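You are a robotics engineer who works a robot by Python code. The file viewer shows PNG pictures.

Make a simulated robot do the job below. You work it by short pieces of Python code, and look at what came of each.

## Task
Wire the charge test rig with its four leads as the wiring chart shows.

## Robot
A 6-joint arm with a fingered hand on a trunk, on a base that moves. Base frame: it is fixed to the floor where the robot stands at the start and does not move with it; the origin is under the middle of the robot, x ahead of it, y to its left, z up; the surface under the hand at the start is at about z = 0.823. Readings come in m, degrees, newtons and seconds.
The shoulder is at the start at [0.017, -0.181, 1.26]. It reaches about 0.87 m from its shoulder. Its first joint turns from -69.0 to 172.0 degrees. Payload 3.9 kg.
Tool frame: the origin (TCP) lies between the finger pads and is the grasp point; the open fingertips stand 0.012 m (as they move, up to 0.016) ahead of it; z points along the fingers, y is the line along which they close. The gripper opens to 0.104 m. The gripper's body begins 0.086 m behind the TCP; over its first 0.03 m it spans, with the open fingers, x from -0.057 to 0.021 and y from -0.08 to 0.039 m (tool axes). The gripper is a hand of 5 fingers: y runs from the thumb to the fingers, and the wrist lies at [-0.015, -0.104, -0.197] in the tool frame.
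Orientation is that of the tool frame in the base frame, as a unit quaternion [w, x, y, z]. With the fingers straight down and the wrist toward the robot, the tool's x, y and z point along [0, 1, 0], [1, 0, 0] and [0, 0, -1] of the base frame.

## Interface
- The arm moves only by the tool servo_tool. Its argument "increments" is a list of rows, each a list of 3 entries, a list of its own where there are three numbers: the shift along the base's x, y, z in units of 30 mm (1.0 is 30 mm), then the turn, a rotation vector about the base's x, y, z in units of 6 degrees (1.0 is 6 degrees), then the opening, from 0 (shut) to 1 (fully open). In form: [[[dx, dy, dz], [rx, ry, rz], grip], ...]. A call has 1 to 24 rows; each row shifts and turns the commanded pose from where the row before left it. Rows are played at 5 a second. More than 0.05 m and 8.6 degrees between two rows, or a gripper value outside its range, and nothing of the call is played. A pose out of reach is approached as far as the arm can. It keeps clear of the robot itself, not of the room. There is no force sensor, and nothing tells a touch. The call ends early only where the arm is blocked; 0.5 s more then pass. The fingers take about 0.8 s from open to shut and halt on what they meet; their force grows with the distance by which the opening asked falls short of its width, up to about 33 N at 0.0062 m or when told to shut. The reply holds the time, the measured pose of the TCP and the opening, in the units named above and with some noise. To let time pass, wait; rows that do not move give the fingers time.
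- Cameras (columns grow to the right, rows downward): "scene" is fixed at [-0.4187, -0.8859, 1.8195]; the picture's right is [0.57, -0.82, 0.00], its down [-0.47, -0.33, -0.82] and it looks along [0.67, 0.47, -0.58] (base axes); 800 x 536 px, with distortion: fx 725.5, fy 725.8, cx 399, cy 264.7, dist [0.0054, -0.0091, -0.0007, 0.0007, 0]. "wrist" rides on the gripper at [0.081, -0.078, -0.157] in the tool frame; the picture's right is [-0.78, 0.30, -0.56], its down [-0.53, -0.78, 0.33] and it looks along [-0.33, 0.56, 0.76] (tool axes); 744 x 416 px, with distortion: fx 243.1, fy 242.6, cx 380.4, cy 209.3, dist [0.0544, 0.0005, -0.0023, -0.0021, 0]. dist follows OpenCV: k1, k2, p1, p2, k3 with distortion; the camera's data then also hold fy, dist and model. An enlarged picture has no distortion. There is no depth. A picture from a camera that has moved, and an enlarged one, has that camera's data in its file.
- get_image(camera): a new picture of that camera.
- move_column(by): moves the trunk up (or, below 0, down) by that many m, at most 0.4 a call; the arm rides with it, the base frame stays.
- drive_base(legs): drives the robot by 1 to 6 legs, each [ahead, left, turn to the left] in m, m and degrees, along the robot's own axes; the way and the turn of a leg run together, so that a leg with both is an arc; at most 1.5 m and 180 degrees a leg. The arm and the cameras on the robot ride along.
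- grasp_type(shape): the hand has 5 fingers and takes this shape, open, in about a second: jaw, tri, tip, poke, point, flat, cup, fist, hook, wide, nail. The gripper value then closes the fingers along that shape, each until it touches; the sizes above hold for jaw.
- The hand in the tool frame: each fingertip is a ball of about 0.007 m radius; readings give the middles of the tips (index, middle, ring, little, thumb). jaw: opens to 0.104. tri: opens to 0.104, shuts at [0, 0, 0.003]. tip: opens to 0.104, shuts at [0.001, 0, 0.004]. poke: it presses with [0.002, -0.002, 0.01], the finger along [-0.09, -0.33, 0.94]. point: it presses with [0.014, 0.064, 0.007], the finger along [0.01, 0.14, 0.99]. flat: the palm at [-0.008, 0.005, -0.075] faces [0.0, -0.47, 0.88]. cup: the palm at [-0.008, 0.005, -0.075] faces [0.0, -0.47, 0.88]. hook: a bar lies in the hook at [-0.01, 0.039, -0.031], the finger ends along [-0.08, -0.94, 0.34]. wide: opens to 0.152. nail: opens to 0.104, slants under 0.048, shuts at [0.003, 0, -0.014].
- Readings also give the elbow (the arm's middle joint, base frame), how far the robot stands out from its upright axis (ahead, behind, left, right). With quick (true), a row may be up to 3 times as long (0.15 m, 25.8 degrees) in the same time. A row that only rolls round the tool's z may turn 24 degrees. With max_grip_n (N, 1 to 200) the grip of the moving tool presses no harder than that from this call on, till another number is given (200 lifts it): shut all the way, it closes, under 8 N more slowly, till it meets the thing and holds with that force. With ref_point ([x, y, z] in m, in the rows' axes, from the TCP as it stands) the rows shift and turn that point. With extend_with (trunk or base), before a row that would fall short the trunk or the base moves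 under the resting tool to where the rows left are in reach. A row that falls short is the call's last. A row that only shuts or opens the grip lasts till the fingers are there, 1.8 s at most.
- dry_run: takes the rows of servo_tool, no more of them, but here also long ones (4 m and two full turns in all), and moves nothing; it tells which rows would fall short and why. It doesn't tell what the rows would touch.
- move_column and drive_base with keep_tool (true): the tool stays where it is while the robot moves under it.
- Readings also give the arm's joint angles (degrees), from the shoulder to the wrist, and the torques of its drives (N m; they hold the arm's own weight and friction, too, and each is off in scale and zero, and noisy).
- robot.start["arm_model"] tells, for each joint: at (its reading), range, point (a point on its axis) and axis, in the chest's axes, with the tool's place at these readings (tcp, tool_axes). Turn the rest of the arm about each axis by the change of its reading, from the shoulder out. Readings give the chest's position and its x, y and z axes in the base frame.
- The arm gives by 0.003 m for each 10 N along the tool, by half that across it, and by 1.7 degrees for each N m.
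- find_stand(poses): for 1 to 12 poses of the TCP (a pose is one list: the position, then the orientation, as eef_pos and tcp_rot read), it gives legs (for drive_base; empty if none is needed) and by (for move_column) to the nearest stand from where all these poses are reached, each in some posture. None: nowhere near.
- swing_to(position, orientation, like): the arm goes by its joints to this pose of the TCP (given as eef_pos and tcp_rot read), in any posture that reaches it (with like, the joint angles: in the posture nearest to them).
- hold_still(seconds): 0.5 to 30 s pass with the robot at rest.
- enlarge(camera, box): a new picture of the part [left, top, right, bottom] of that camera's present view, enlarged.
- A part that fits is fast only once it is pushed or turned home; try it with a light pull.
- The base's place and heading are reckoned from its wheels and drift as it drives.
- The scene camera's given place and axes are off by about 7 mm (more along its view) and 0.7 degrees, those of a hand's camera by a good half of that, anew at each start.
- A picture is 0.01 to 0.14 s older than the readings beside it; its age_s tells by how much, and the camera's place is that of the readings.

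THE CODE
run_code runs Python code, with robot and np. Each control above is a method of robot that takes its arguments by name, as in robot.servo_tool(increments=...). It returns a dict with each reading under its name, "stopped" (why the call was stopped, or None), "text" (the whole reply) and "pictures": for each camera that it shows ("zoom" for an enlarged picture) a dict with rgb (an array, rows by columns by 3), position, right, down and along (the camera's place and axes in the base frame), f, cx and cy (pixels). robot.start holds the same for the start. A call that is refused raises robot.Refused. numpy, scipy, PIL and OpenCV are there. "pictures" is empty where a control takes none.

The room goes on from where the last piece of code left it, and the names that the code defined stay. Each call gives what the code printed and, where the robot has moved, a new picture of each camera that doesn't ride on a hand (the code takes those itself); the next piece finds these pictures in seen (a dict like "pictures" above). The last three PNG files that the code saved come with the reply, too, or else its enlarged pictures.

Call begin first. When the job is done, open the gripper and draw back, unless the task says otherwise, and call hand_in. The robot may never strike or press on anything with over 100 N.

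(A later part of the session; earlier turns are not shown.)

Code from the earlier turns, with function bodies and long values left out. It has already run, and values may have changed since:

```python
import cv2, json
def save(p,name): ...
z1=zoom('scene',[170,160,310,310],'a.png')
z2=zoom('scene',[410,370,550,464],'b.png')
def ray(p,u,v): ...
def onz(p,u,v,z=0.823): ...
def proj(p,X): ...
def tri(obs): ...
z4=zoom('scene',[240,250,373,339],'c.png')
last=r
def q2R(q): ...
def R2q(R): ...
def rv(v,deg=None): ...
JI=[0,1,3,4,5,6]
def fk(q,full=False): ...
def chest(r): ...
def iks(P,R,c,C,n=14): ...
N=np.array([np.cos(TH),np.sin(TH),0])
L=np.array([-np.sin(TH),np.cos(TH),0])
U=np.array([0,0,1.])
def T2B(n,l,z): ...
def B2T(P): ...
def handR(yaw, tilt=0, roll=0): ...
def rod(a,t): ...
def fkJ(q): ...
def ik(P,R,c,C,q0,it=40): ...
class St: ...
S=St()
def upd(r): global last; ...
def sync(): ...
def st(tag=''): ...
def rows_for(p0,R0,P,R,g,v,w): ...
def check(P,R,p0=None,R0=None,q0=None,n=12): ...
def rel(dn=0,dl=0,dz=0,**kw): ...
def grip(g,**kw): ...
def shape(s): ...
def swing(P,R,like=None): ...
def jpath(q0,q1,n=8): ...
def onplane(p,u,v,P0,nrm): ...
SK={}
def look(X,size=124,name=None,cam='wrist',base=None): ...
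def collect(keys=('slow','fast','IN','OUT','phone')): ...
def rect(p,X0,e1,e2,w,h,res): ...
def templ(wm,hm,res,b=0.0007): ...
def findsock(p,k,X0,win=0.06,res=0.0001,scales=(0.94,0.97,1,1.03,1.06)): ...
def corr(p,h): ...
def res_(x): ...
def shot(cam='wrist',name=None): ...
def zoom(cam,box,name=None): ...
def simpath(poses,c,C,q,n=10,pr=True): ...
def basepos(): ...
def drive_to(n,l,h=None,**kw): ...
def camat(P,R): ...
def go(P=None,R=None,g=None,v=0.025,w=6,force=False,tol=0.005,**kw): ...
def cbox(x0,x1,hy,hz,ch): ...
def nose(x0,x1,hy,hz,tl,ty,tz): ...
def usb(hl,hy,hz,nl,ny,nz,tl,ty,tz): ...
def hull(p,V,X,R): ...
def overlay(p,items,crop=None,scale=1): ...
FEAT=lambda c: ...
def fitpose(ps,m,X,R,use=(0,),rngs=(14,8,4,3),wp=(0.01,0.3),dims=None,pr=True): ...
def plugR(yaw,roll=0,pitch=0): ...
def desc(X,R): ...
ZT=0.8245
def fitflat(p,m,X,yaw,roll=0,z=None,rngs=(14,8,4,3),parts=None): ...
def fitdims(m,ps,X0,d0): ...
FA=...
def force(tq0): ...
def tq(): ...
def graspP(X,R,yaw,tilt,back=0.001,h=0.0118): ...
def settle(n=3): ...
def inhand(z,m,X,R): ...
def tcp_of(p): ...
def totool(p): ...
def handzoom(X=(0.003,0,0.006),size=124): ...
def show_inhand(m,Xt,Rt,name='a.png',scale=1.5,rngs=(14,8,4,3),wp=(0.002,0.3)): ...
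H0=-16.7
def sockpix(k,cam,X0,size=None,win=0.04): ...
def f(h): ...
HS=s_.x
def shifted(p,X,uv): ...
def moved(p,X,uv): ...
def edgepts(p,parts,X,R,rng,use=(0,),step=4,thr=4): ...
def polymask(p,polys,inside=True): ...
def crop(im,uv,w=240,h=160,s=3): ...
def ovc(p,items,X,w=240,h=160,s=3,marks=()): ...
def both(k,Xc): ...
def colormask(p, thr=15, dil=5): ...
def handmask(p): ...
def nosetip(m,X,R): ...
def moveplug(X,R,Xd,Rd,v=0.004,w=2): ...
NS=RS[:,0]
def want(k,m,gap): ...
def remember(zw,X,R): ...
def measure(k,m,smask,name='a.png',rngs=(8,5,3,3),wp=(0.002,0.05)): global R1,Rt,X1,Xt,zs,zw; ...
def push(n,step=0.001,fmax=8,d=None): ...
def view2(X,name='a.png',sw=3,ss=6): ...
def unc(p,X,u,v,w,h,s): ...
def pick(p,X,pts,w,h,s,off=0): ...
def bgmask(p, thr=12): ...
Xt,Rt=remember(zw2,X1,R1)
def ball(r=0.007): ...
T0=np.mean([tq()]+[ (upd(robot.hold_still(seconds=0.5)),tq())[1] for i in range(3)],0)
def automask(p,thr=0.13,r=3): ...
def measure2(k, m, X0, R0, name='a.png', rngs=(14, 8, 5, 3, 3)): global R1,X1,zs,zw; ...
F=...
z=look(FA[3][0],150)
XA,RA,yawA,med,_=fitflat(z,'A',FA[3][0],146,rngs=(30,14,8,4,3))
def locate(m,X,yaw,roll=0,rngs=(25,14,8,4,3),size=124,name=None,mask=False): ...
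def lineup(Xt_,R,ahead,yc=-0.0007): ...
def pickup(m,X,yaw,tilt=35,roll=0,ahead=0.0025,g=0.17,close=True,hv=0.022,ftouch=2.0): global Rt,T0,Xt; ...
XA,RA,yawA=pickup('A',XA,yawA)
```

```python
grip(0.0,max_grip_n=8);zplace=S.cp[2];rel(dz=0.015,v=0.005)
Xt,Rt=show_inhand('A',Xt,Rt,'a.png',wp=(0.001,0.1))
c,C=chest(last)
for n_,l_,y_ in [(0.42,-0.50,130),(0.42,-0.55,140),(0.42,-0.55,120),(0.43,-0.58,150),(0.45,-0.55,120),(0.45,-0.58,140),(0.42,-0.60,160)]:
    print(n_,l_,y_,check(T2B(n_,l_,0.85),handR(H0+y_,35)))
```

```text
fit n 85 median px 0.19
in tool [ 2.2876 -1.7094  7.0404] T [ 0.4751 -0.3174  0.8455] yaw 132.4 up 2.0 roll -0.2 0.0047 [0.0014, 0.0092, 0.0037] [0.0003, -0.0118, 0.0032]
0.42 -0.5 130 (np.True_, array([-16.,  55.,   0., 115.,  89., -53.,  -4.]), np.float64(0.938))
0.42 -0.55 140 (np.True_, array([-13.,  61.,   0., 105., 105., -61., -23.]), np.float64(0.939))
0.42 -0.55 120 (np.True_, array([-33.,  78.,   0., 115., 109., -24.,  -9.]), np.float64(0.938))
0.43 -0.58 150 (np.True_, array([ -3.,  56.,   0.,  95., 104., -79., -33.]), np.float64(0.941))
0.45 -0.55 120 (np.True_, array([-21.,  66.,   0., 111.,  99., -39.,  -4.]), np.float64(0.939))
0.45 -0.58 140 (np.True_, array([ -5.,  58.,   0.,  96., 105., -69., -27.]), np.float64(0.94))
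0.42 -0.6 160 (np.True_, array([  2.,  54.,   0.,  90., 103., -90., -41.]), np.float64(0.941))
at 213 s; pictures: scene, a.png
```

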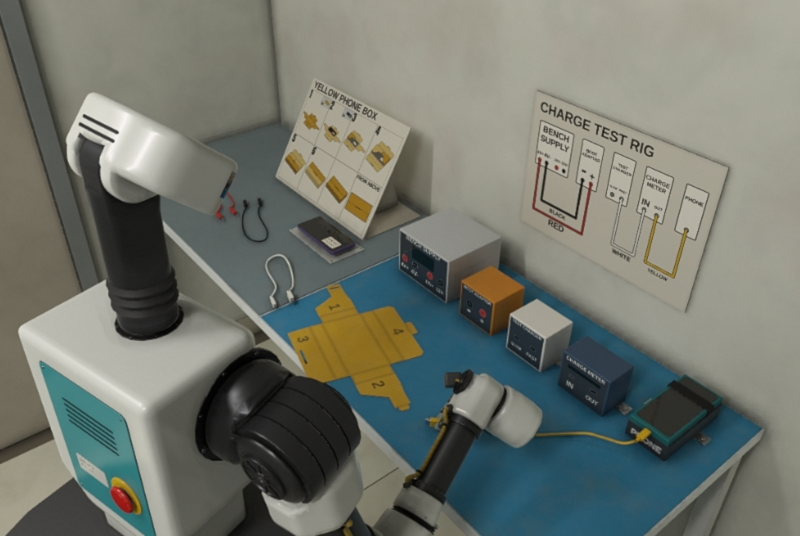

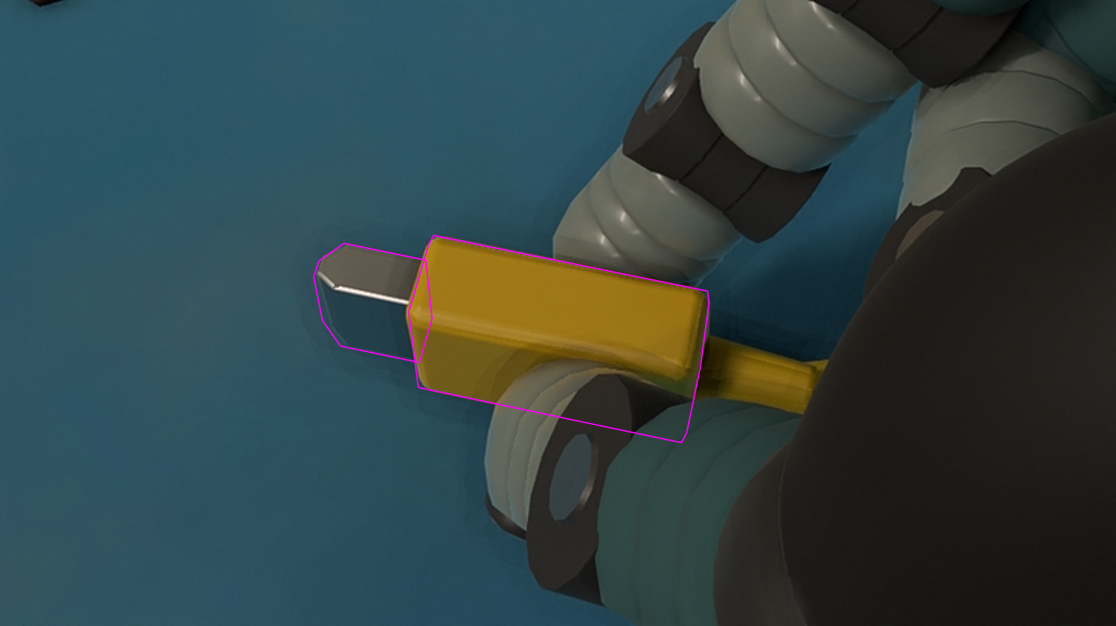

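```python
go(T2B(0.43,-0.42,0.85),handR(H0+135,35),v=0.012);go(T2B(0.42,-0.565,0.85),handR(H0+145,35),v=0.012);st()
def setdown(g=0.18,ft=2.0):
    global T0
    go(S.cp+U*(ZT+0.016-S.p[2]),v=0.004);T0=np.mean([tq()]+[(upd(robot.hold_still(seconds=0.5)),tq())[1] for i in range(2)],0)
    for i in range(12):
        rel(dz=-0.0009);F=force(T0)
        if F[2]>ft and S.p[2]-ZT<0.014:break
    print('touch',round((S.cp[2]-ZT)*1000,1),round((S.p[2]-ZT)*1000,1),F.round(1));grip(g)
setdown()
X=S.p+S.R@Xt;rel(dz=0.04,v=0.006)
XA,RA,yawA,_,med=locate('A',X,148,name='a.png');print(desc(XA,RA),med)
```

```text
T [ 0.4193 -0.5653  0.8526] err [-0.7 -0.3  2.6] rot err [ 0.2 -0.1 -0.2] w 0.004 q [-10.4  60.8 102.9 106.6 -66.9 -27.1] elb [ 0.17 -0.8   1.09] t 219.1
touch 7.1 9.3 [-0.6 -1.7  4.8]
T [ 0.4161 -0.5637  0.8323] yaw 144.3 up -0.0 roll 0.0 0.15968083991851317
at 228 s; pictures: scene, a.png
```

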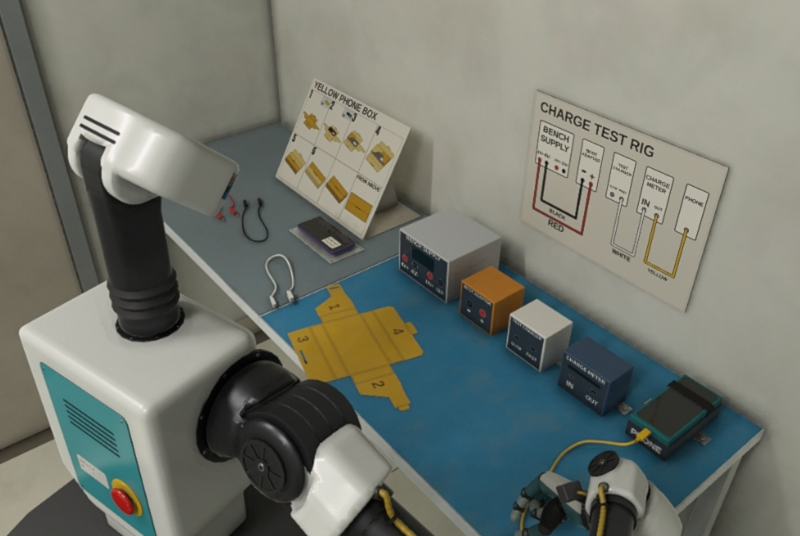

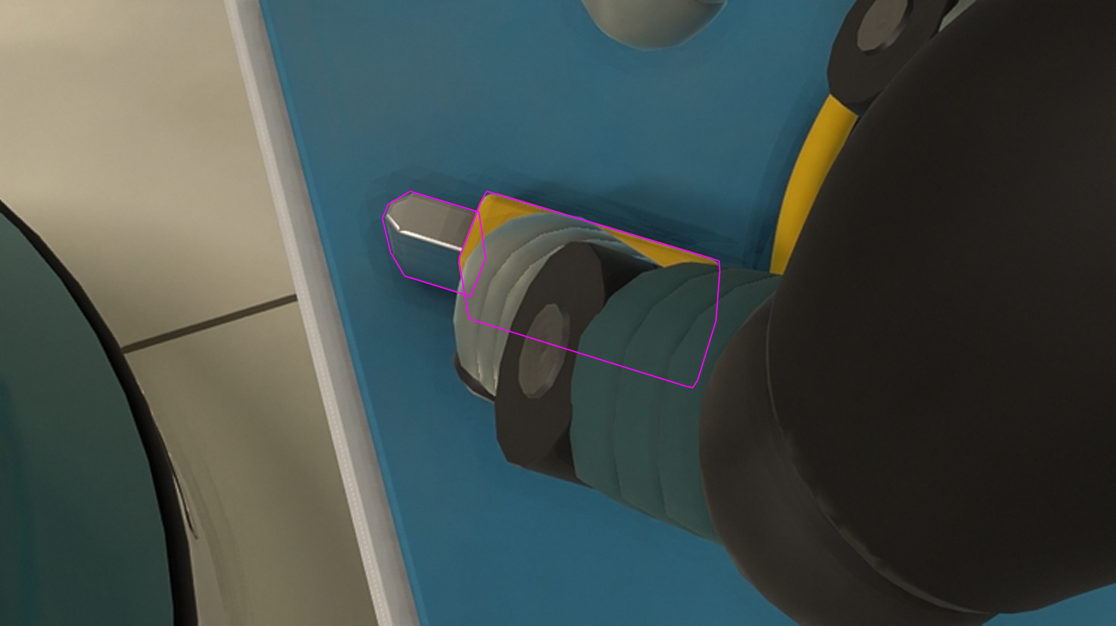

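```python
go(T2B(0.48,-0.50,0.93),handR(H0+130,20));go(T2B(0.52,-0.40,0.97),handR(H0+100,10));st()
sc=shot('scene')
def topview(p,n0,n1,l0,l1,res=0.001,z=ZT):
    im=rect(p,T2B((n0+n1)/2,(l0+l1)/2,z),-L,-N,l1-l0,n1-n0,res).copy()
    for n_ in np.arange(np.ceil(n0*10)/10,n1,0.1):
        y=int((n1-n_)/res);cv2.line(im,(0,y),(im.shape[1],y),(255,255,255),1);cv2.putText(im,'%.1f'%n_,(2,y-2),0,0.45,(255,255,0),1)
    for l_ in np.arange(np.ceil(l0*10)/10,l1,0.1):
        x=int((l1-l_)/res);cv2.line(im,(x,0),(x,im.shape[0]),(255,255,255),1);cv2.putText(im,'%.1f'%l_,(x+2,12),0,0.45,(255,255,0),1)
    return im
save(topview(corr(views_scene:=seen['scene'],HS) if False else corr(robot.start['pictures']['scene'],HS),0.33,0.95,-0.7,0.95),'a.png')
save(topview(sc,0.33,0.95,-0.7,0.95),'b.png')
def cablelen(p,pts): 
    X=np.array([onz(corr(p,HS),*uv,ZT+0.002) for uv in pts]);return np.linalg.norm(np.diff(X,axis=0),axis=1).sum(),B2T(X[0]),B2T(X[-1])
print('white',cablelen(z4,[(190,282),(207,255),(214,225),(203,195),(172,150),(158,100),(168,62),(195,38),(240,32),(280,55),(305,100),(318,160),(319,210),(310,237),(295,247)]))
print('yellow',cablelen(z2,[(192,228),(240,250),(300,261),(370,263),(460,249),(560,234),(640,238),(695,258),(715,290),(700,320),(640,345),(560,366),(460,375),(370,373),(280,358),(218,320)]))
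print('red',cablelen(z1,[(317,186),(330,170),(326,150),(295,127),(250,105),(212,87),(200,65),(215,50),(245,46),(290,62),(335,98),(368,137),(378,160),(368,172)]))
print('black',cablelen(z1,[(423,170),(412,195),(409,230),(418,265),(440,287),(470,291),(493,282),(499,262),(488,232),(470,203),(466,182),(474,165)]))
```

```text
T [ 0.5197 -0.4002  0.9737] err [-0.3 -0.2  3.7] rot err [-0.1  0.1  0.2] w 0.0183 q [  18.9   -6.   123.7   -1.9 -103.5    8.8] elb [ 0.2  -0.45  0.96] t 232.1
white (np.float64(0.3412681813317567), array([0.4418, 0.2002, 0.8265]), array([0.4836, 0.1946, 0.8265]))
yellow (np.float64(0.3590015519398176), array([ 0.5162, -0.2905,  0.8265]), array([ 0.4966, -0.3249,  0.8265]))
red (np.float64(0.533917962428044), array([0.5152, 0.6032, 0.8265]), array([0.5541, 0.5983, 0.8265]))
black (np.float64(0.371987948763833), array([0.5875, 0.576 , 0.8265]), array([0.6209, 0.5593, 0.8265]))
at 232 s; pictures: scene, a.png, b.png
```

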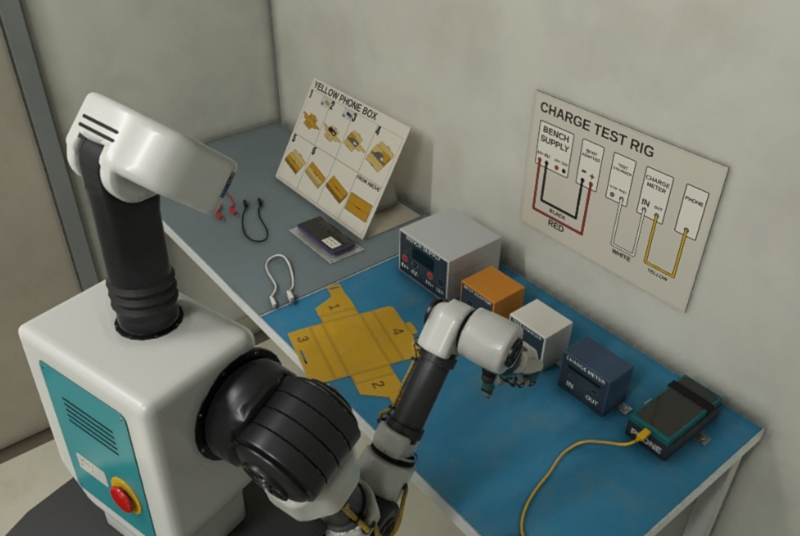

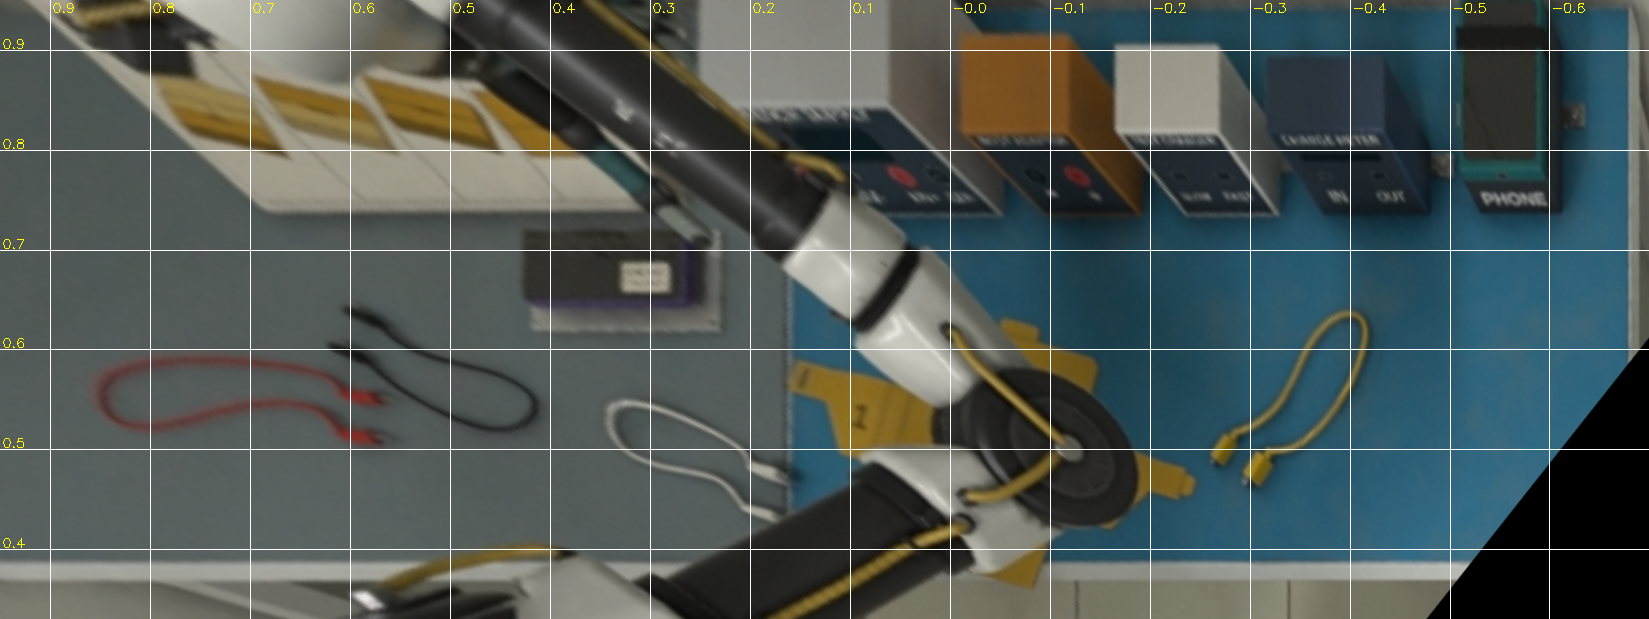

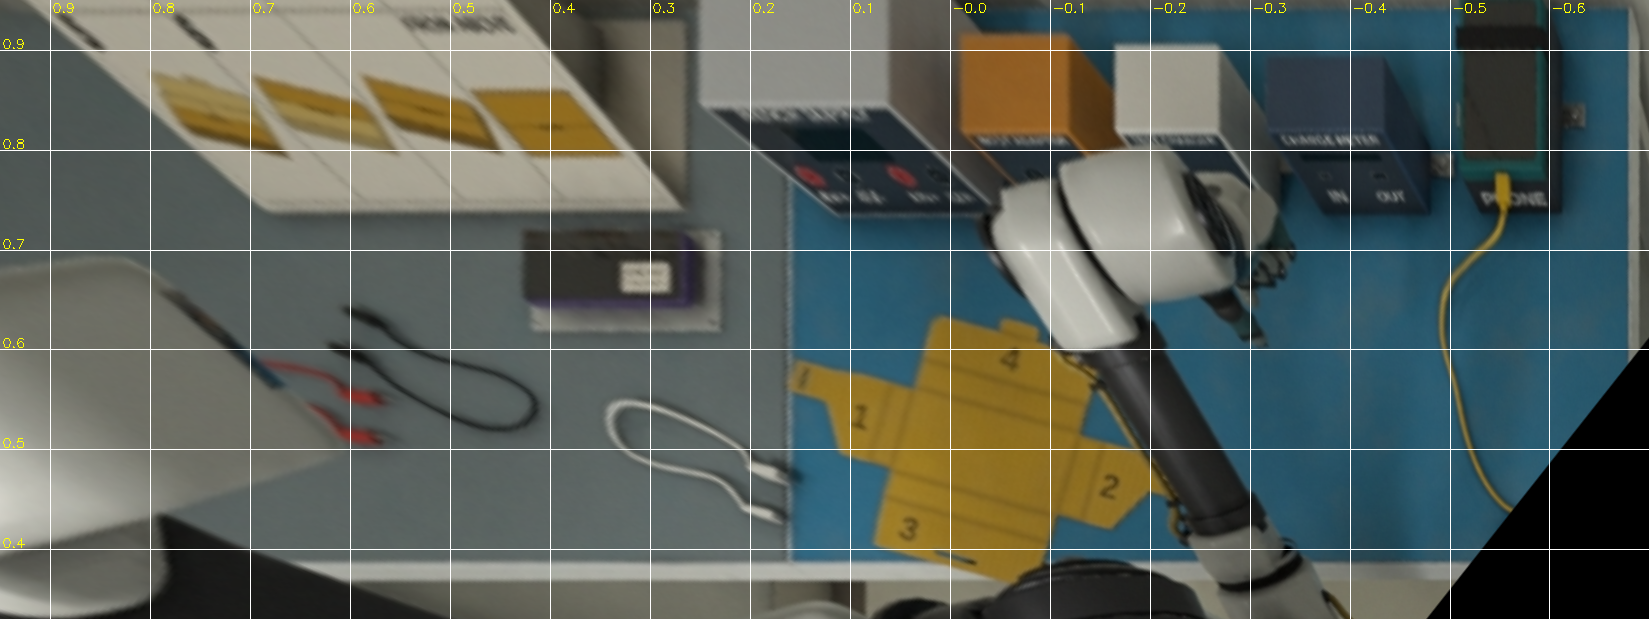

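```python
c,C=chest(last);b=basepos()[0]
for bl in [0.05,0.1,0.15]:
    cc=c+T2B(0.0-b[0],bl-b[1],0);print(bl)
    simpath([(T2B(0.47,0.18,0.9),handR(H0+70,0)),(T2B(0.43,0.18,0.835),handR(H0+70,0)),(T2B(0.48,0.08,0.86),handR(H0+120,0)),(T2B(0.52,-0.08,0.85),handR(H0+190,0)),(T2B(0.44,-0.1,0.86),handR(H0+130,0)),(T2B(0.47,-0.36,0.85),handR(H0+185,0))],cc,C,np.array([5,-3,0,106,-29,-83,43.]))
```

```text
0.05
     [ 15 -23  93 -73 -74  35] FAIL [0.12 0.04 0.97]
     [  4 -23  92 -77 -64  39] FAIL [0.07 0.02 0.96]
     [ 10 -21 110 -11 -82 -19] FAIL [0.1  0.02 0.96]
     [  24   25   90   63 -103  -71] OK [ 0.24 -0.21  0.99]
     [-11  32 128  35 -73  -3] OK [ 0.09 -0.29  0.98]
     [  7  63  71 100 -90 -96] OK [ 0.19 -0.39  1.12]
0.1
     [ 13 -23  99 -66 -75  30] FAIL [0.12 0.08 0.97]
     [  1 -23  98 -69 -64  34] FAIL [0.06 0.07 0.96]
     [  7 -11 115  -1 -85 -16] FAIL [0.11 0.01 0.94]
     [  22   33   88   70 -102  -74] OK [ 0.24 -0.2   1.01]
     [-22  54 127  44 -53   7] OK [ 0.1  -0.34  1.07]
     [  16   61   56   94  -98 -106] FAIL [ 0.22 -0.32  1.11]
0.15
     [ 11 -23 104 -58 -77  26] FAIL [0.11 0.13 0.96]
     [  0 -23 104 -60 -66  30] FAIL [0.05 0.11 0.96]
     [  4   1 119   9 -85 -11] FAIL [ 0.11 -0.01  0.93]
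     [  21   39   84   76 -100  -79] OK [ 0.24 -0.18  1.03]
     [-40  86 127  60 -18   9] FAIL [ 0.17 -0.33  1.22]
     [  29   58   40   82 -107 -117] FAIL [ 0.25 -0.25  1.12]
at 232 s; pictures: none, as the robot has not moved
```

```python
def chest_at(bn,bl): return c+T2B(bn-b[0],bl-b[1],0)
for bn in [0.0,-0.06,-0.12]:
  for bl in [0.1,0.17,0.24,0.31]:
    cc=chest_at(bn,bl);q0=np.array([5,-3,0,106,-29,-83,43.])
    q,e=ik(T2B(0.43,0.18,0.835),handR(H0+70,0),cc,C,q0,100);q2,e2=ik(T2B(0.52,-0.08,0.835),handR(H0+190,0),cc,C,np.array([24,25,0,90,63,-103,-71.]),100)
    print(bn,bl,np.round(q[JI]),e<5e-3,np.round(q2[JI]),e2<5e-3)
```

```text
0.0 0.1 [  1. -23.  98. -69. -64.  34.] False [  22.   31.   86.   68. -101.  -76.] True
0.0 0.17 [ -1. -23. 106. -56. -67.  29.] False [ 21.  40.  80.  76. -99. -83.] True
0.0 0.24 [ -4. -23. 113. -43. -72.  27.] False [  23.   46.   69.   80. -100.  -92.] True
0.0 0.31 [ -7. -11. 119. -30. -79.  30.] True [  31.   48.   52.   76. -103. -106.] True
-0.06 0.1 [ 12. -23.  87. -59. -69.  42.] False [  37.   26.   64.   59. -102.  -87.] True
-0.06 0.17 [  9. -23.  95. -49. -72.  36.] False [  39.   33.   55.   63. -102.  -95.] True
-0.06 0.24 [  6. -18. 103. -38. -76.  32.] True [  50.   36.   32.   57. -102. -110.] True
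-0.06 0.31 [  3.  -5. 110. -26. -80.  33.] True [  68.   38.    2.   42. -101. -133.] False
-0.12 0.1 [ 23. -23.  74. -52. -71.  47.] False [  73.   21.    2.   41.  -86. -114.] False
-0.12 0.17 [ 19. -20.  84. -43. -73.  40.] True [  51.   28.   40.   53. -104. -104.] False
-0.12 0.24 [ 15. -12.  92. -33. -76.  36.] True [  49.   32.   40.   54. -111. -111.] False
-0.12 0.31 [ 12.  -1.  98. -22. -79.  35.] True [  48.   36.   40.   54. -115. -119.] False
at 232 s; pictures: none, as the robot has not moved
```

```python
go(T2B(0.53,-0.50,0.97),handR(H0+75,5))
drive_to(0.0,0.29);upd(robot.hold_still(seconds=1));sync();st()
go(T2B(0.50,0.17,0.92),handR(H0+70,0));st()
FEAT=lambda c:c[...,0]
WA=T2B(0.475,0.18,0.832);WC=T2B(0.432,0.18,0.83)
z=look((WA+WC)/2,180,'a.png');w=shot('wrist','b.png')
```

```text
base (array([0.002 , 0.2867]), 0.5) 237.6
 T [0.5153 0.1431 0.9739] err [0. 0. 0.] rot err [0. 0. 0.] w 0.0183 q [  16.5    4.8  124.   -11.2 -104.8   27.7] elb [0.19 0.12 0.95] t 238.6
 T [0.5004 0.1683 0.9168] err [ 0.4 -1.7 -3.2] rot err [ 0.2 -0.2  0.2] w 0.0183 q [ 11.5  -8.5 116.9 -29.1 -93.7  25.4] elb [0.14 0.19 0.94] t 240.3
at 240 s; pictures: scene, a.png, b.png
```

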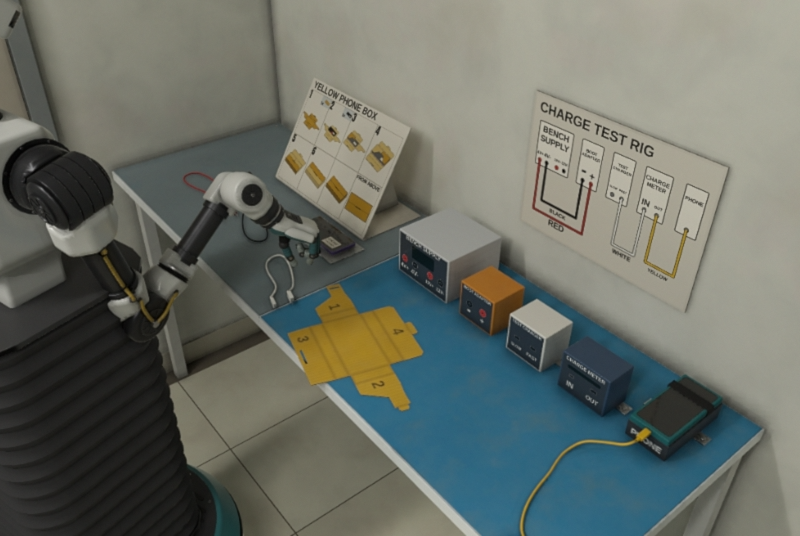

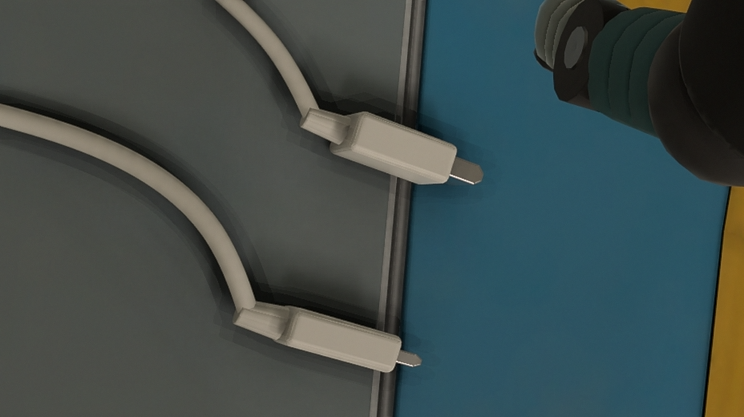

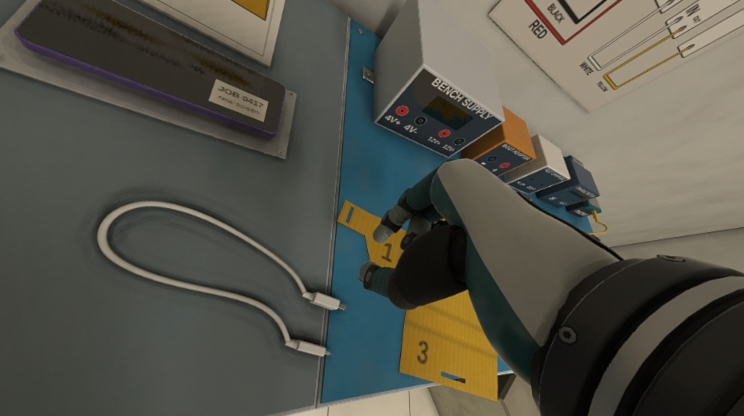

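```python
WA,RWA,yWA,med,_=fitflat(z,'A',onz(z,395,148,0.832),-108,rngs=(14,8,4,3));print(desc(WA,RWA),med)
WC,RWC,yWC,med,_=fitflat(z,'C',onz(z,340,340,0.830),-108,rngs=(14,8,4,3));print(desc(WC,RWC),med)
save(overlay(z,[('A',WA,RWA),('C',WC,RWC)],scale=1.5),'b.png')
def pickup(m,X,yaw,tilt=35,roll=0,ahead=0.0025,g=0.17,rev=0,hv=0.022,ftouch=2.0):
    global Xt,Rt,T0
    R=plugR(yaw,roll)
    if abs(S.g-g)>1e-6:grip(g)
    P,Rh=graspP(X,R,yaw+rev,tilt,back=ahead)
    go(P+U*(hv+0.012),Rh,v=0.015)
    X,R,yaw,Xt,med=locate(m,X,yaw,roll,name='c.png');print('hover',desc(X,R),round(med,2))
    d=lineup(Xt,R,ahead)
    if np.linalg.norm(d)>0.006: raise Exception('check hover')
    go(S.cp+d-U*0.012,handR(H0+yaw+rev,tilt),v=0.008)
    go(S.cp+U*(ZT+0.018-S.cp[2]-(S.p[2]-S.cp[2])*0.7),v=0.005)
    X,R,yaw,Xt,med=locate(m,X,yaw,roll,rngs=(25,14,8,4,3),name='a.png');d=lineup(Xt,R,ahead);print('low',desc(X,R),round(med,2),'corr',(B2T(d)*1000).round(1))
    if np.linalg.norm(d)>0.005: raise Exception('check low')
    go(S.cp+d-U*0.002,v=0.002);T0=np.mean([tq()]+[(upd(robot.hold_still(seconds=0.5)),tq())[1] for i in range(2)],0)
    for i in range(12):
        rel(dz=-0.0009);F=force(T0)
        if F[2]>ftouch and S.p[2]-ZT<0.014 or F[2]>5:break
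    print('touch',round((S.cp[2]-ZT)*1000,1),round((S.p[2]-ZT)*1000,1),F.round(1))
    X,R,yaw,Xt,med=locate(m,X,yaw,roll,rngs=(20,10,6,4,3),name='a.png');Rt=S.R.T@R;print('final',(Xt*1000).round(1),'left',(B2T(lineup(Xt,R,ahead))*1000).round(1),round(med,2))
    return X,R,yaw
WA,RWA,yWA=pickup('A',WA,yWA,tilt=0,rev=180,ahead=0.001)
```

```text
T [0.4678 0.1764 0.8323] yaw -105.6 up -0.0 roll 0.0 0.26191852296188634
T [0.4288 0.1841 0.8301] yaw -105.3 up -0.0 roll 0.0 0.35924628089417066
NOTE ["out of reach, approached as far as the arm can: row 1 (row 1: the arm would meet the robot's body; short by 0.009 m and 1.0 degrees)"]
Traceback (most recent call last):
  File "code70", line 25, in <module>
    WA,RWA,yWA=pickup('A',WA,yWA,tilt=0,rev=180,ahead=0.001)
               ~~~~~~^^^^^^^^^^^^^^^^^^^^^^^^^^^^^^^^^^^^^^^
  File "code70", line 10, in pickup
    go(P+U*(hv+0.012),Rh,v=0.015)
    ~~^^^^^^^^^^^^^^^^^^^^^^^^^^^
  File "code31", line 14, in go
    if r['stopped'] or any('short' in l for l in extra): sync();raise Exception('stopped: %s'%r['stopped'])
                                                                ^^^^^^^^^^^^^^^^^^^^^^^^^^^^^^^^^^^^^^^^^^^
Exception: stopped: None
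at 241 s; pictures: scene, b.png
```

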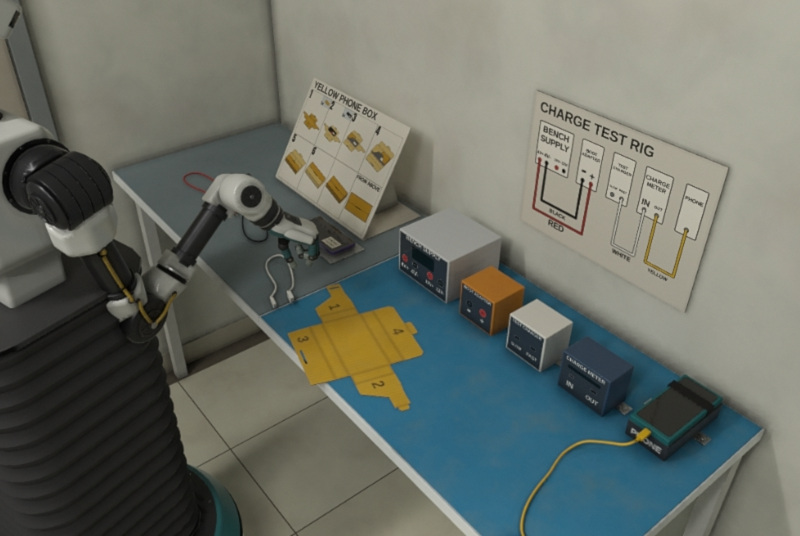

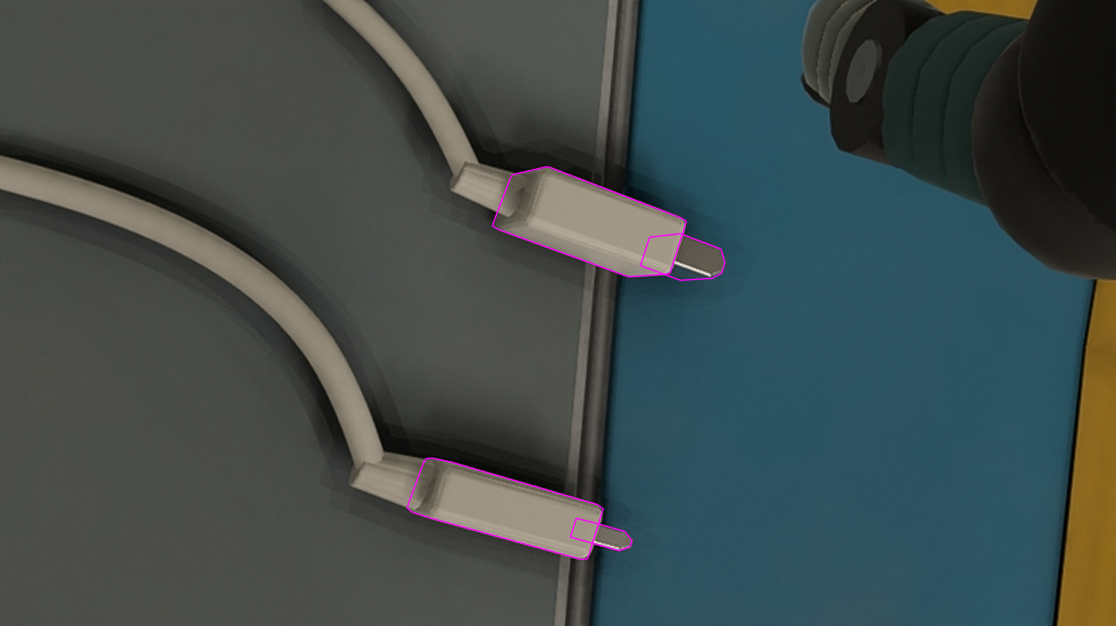

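```python
def pose(P,R): return [float(a) for a in P]+R2q(R)
r=robot.find_stand(poses=[pose(T2B(0.468,0.176,0.835),handR(H0+74.5,0)),pose(T2B(0.429,0.184,0.835),handR(H0+74.5,0)),pose(T2B(0.429,0.184,0.88),handR(H0+74.5,0))]);print(r['text'])
c,C=chest(last);b=basepos()[0]
for bn,bl in [(0,0.29),(0,0.38),(0,0.45),(-0.05,0.33),(-0.05,0.38),(-0.05,0.42),(-0.1,0.35)]:
    cc=chest_at(bn,bl);q,e=ik(T2B(0.43,0.18,0.835),handR(H0+74,0),cc,C,S.q,100);print(bn,bl,np.round(q[JI]),e<5e-3,B2T(C@fkJ(q)[3][2]))
print('now',B2T(C@fkJ(S.q)[3][2]))
```

```text
legs: [[0.0, 0.075, 0.0]]
by: 0.0
0 0.29 [ -6. -14. 119. -31. -77.  25.] True [ 0.0543 -0.0844 -0.3218]
0 0.38 [-13.  11. 124. -12. -80.  38.] True [ 0.0581 -0.2334 -0.3218]
0 0.45 [-24.  37. 125.   2. -72.  57.] True [ 0.0642 -0.3722 -0.2525]
-0.05 0.33 [ -1.   0. 114. -19. -80.  31.] True [ 0.1079 -0.1544 -0.3314]
-0.05 0.38 [ -5.  13. 116.  -9. -80.  37.] True [ 0.1077 -0.2293 -0.3237]
-0.05 0.42 [ -9.  24. 117.  -1. -77.  44.] True [ 0.106  -0.2936 -0.3026]
-0.1 0.35 [  6.   7. 106. -13. -79.  33.] True [ 0.1556 -0.1818 -0.3244]
now [ 0.1545 -0.086  -0.3174]
at 241 s; pictures: scene
```

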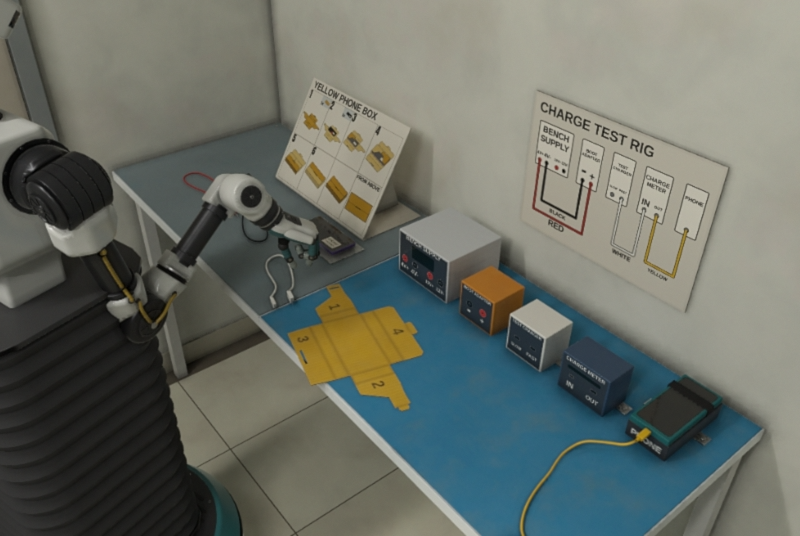

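```python
def drive(n,l,h=None,**kw):
    drive_to(n,l,h,**kw);upd(robot.hold_still(seconds=0.8));sync()
go(T2B(0.52,0.10,0.93))
drive(-0.02,0.41)
go(T2B(0.49,0.17,0.91),handR(H0+74,0));st()
WA,RWA,yWA,_,med=locate('A',WA,yWA,rngs=(50,25,14,8,4,3),name='b.png');print(desc(WA,RWA),med)
WA,RWA,yWA=pickup('A',WA,yWA,tilt=0,rev=180,ahead=0.001)
```

```text
base (array([-0.0152,  0.4123]), 0.2) 243.9
 T [0.4904 0.1695 0.9079] err [ 0.4 -0.5 -2.1] rot err [ 0.2 -0.1 -0.1] w 0.0183 q [  0.5  28.  122.    4.6 -90.8  42.6] elb [0.12 0.1  0.97] t 245.8
T [0.4672 0.1724 0.8323] yaw -105.6 up -0.0 roll 0.0 0.18816498563698375
hover T [0.4654 0.1748 0.8323] yaw -105.5 up -0.0 roll 0.0 0.33
low T [0.4659 0.1736 0.8323] yaw -105.3 up -0.0 roll 0.0 0.19 corr [-0.1  0.   0. ]
touch 9.6 11.3 [-1.4  1.5  3.5]
final [-0.4 -0.5  3.1] left [ 0.2 -0.3  0. ] 0.16
at 255 s; pictures: scene, b.png, c.png, a.png
```

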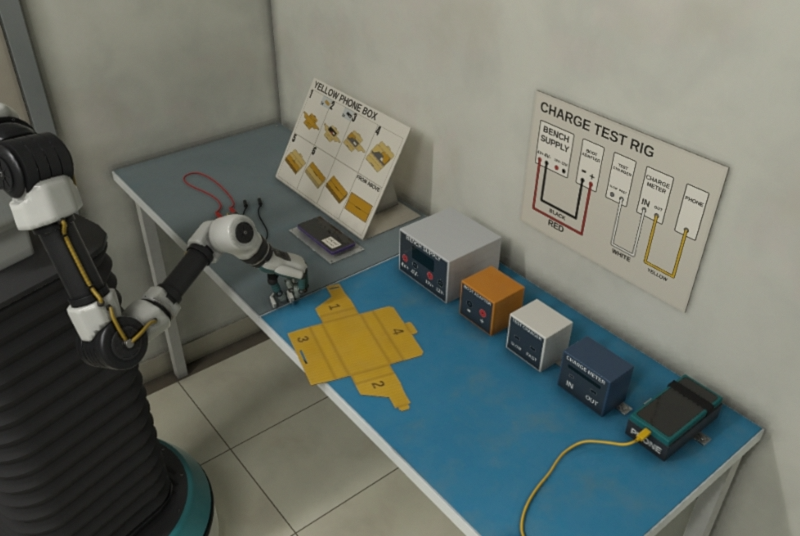

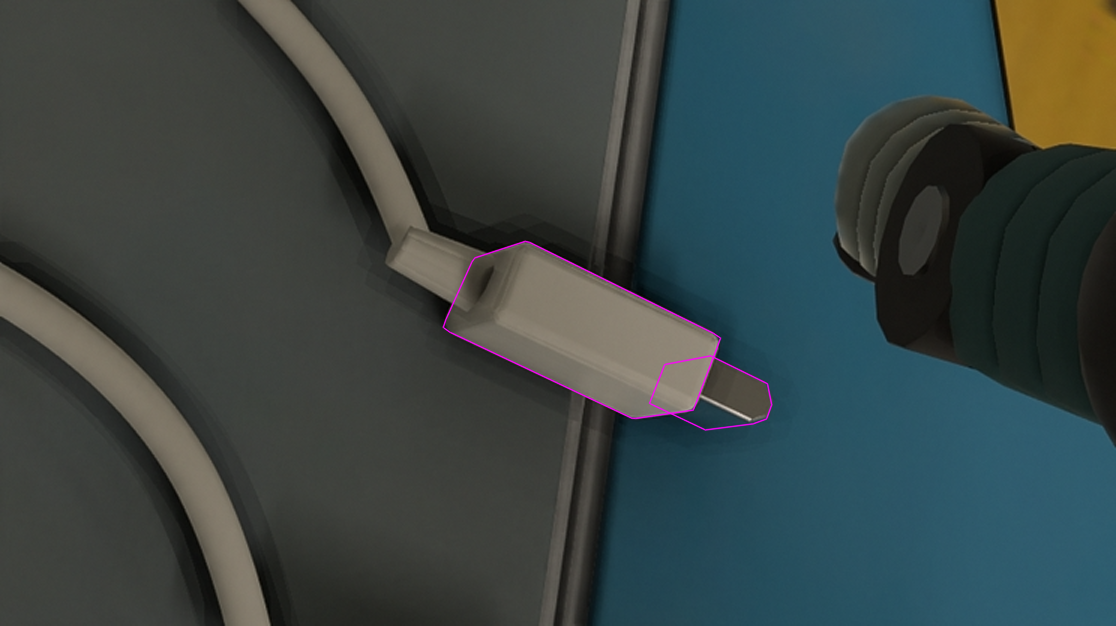

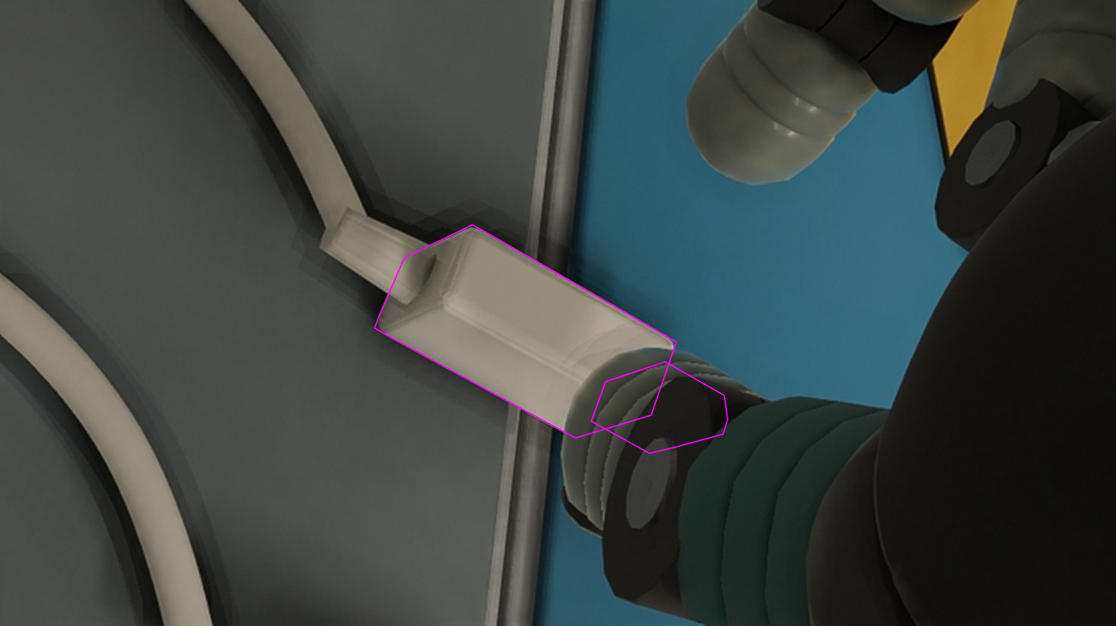

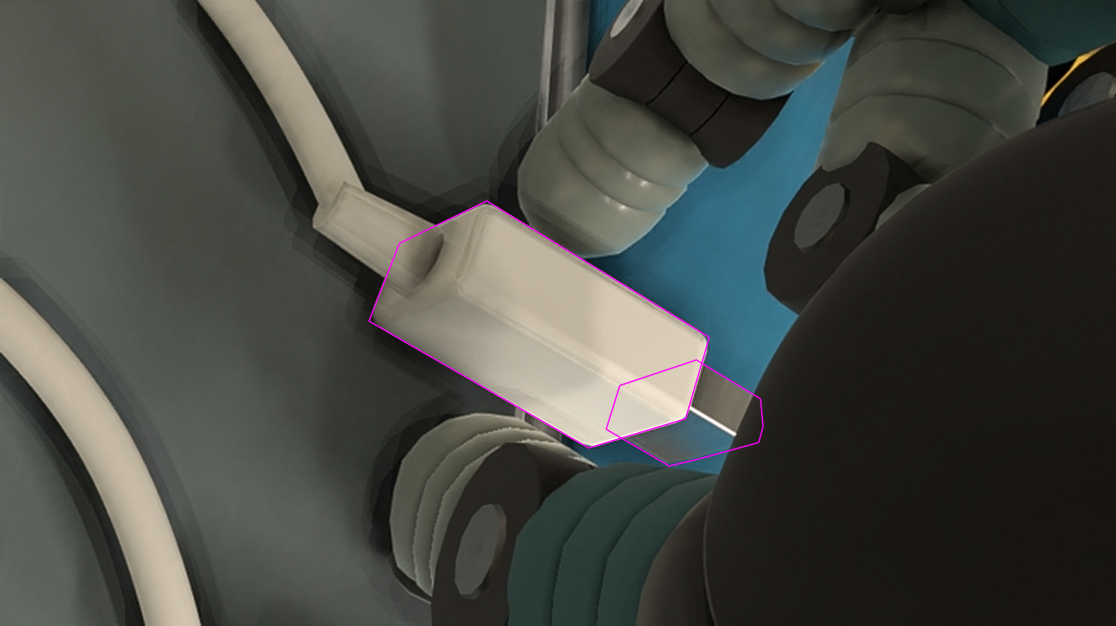

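```python
grip(0.0,max_grip_n=10);rel(dz=0.035,v=0.006);print(last['grip_width'])
go(T2B(0.53,0.13,0.87),handR(H0+110,0),v=0.012,w=4)
drive(0.0,0.22);st()
z=look(T2B(0.47,0.07,0.83),200,'a.png',cam='scene')
```

```text
0.0
base (array([-0.0015,  0.2172]), 0.8) 262.1
 T [ 0.5453 -0.0549  0.8702] err [0. 0. 0.] rot err [0. 0. 0.] w 0.0003 q [ -4.4  50.1 108.9  41.7 -60.2  13.4] elb [ 0.15 -0.19  1.05] t 262.9
at 263 s; pictures: scene, a.png
```

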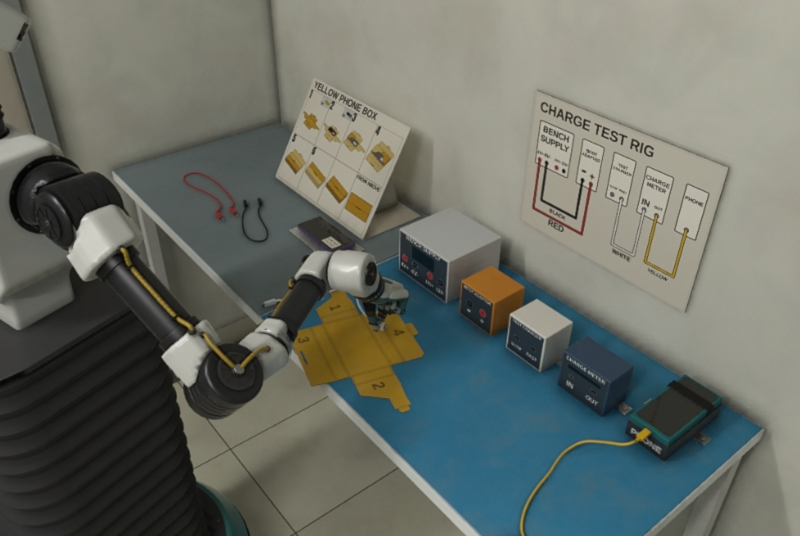

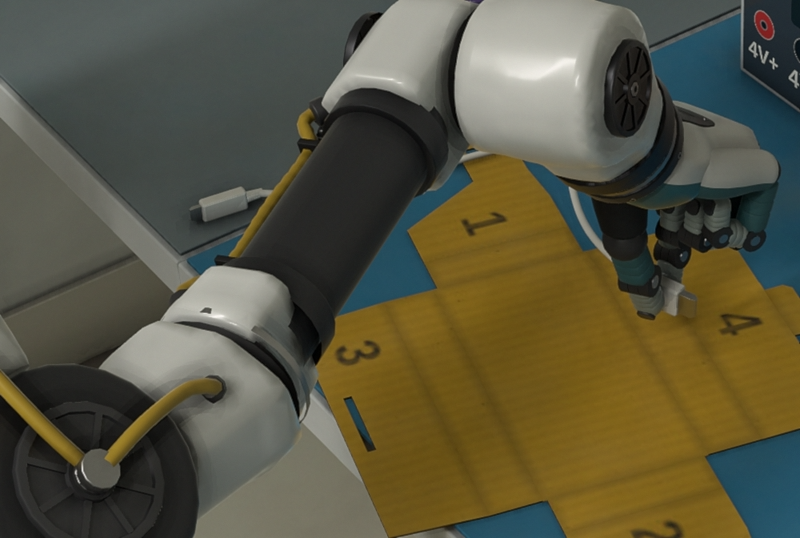

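```python
print(last['fingertips'])
Xt,Rt=show_inhand('A',Xt,Rt,'a.png',wp=(0.001,0.2))
go(T2B(0.52,-0.06,0.86),handR(H0+150,0),v=0.012,w=4)
go(T2B(0.515,-0.07,0.855),handR(H0+195,0),v=0.012,w=4);st()
Xt,Rt=show_inhand('A',Xt,Rt,'b.png',wp=(0.001,0.2));w=shot('wrist','c.png')
```

```text
[[0.0024, 0.0078, 0.0045], [-0.0086, -0.0037, -0.059], [-0.0251, -0.0045, -0.0652], [-0.0362, -0.0059, -0.0714], [0.002, -0.0104, 0.0024]]
fit n 81 median px 0.46
in tool [ 1.5321 -2.6249  2.785 ] T [ 0.5423 -0.0544  0.8674] yaw -71.7 up -1.8 roll -2.7 0.0003 [0.0024, 0.0078, 0.0045] [0.002, -0.0104, 0.0024]
 T [ 0.515  -0.0718  0.8557] err [-0.  -1.8  0.7] rot err [0.4 0.1 0.1] w 0.0009 q [  21.9   45.5   77.5   81.  -103.3  -88.3] elb [ 0.24 -0.14  1.05] t 269.2
fit n 78 median px 0.16
in tool [ 1.8925 -3.2129  3.2289] T [ 0.514  -0.0754  0.8524] yaw -9.6 up 6.7 roll 0.1 0.0009 [0.0018, 0.0063, 0.0037] [0.005, -0.0121, 0.0034]
at 269 s; pictures: scene, a.png, b.png, c.png
```

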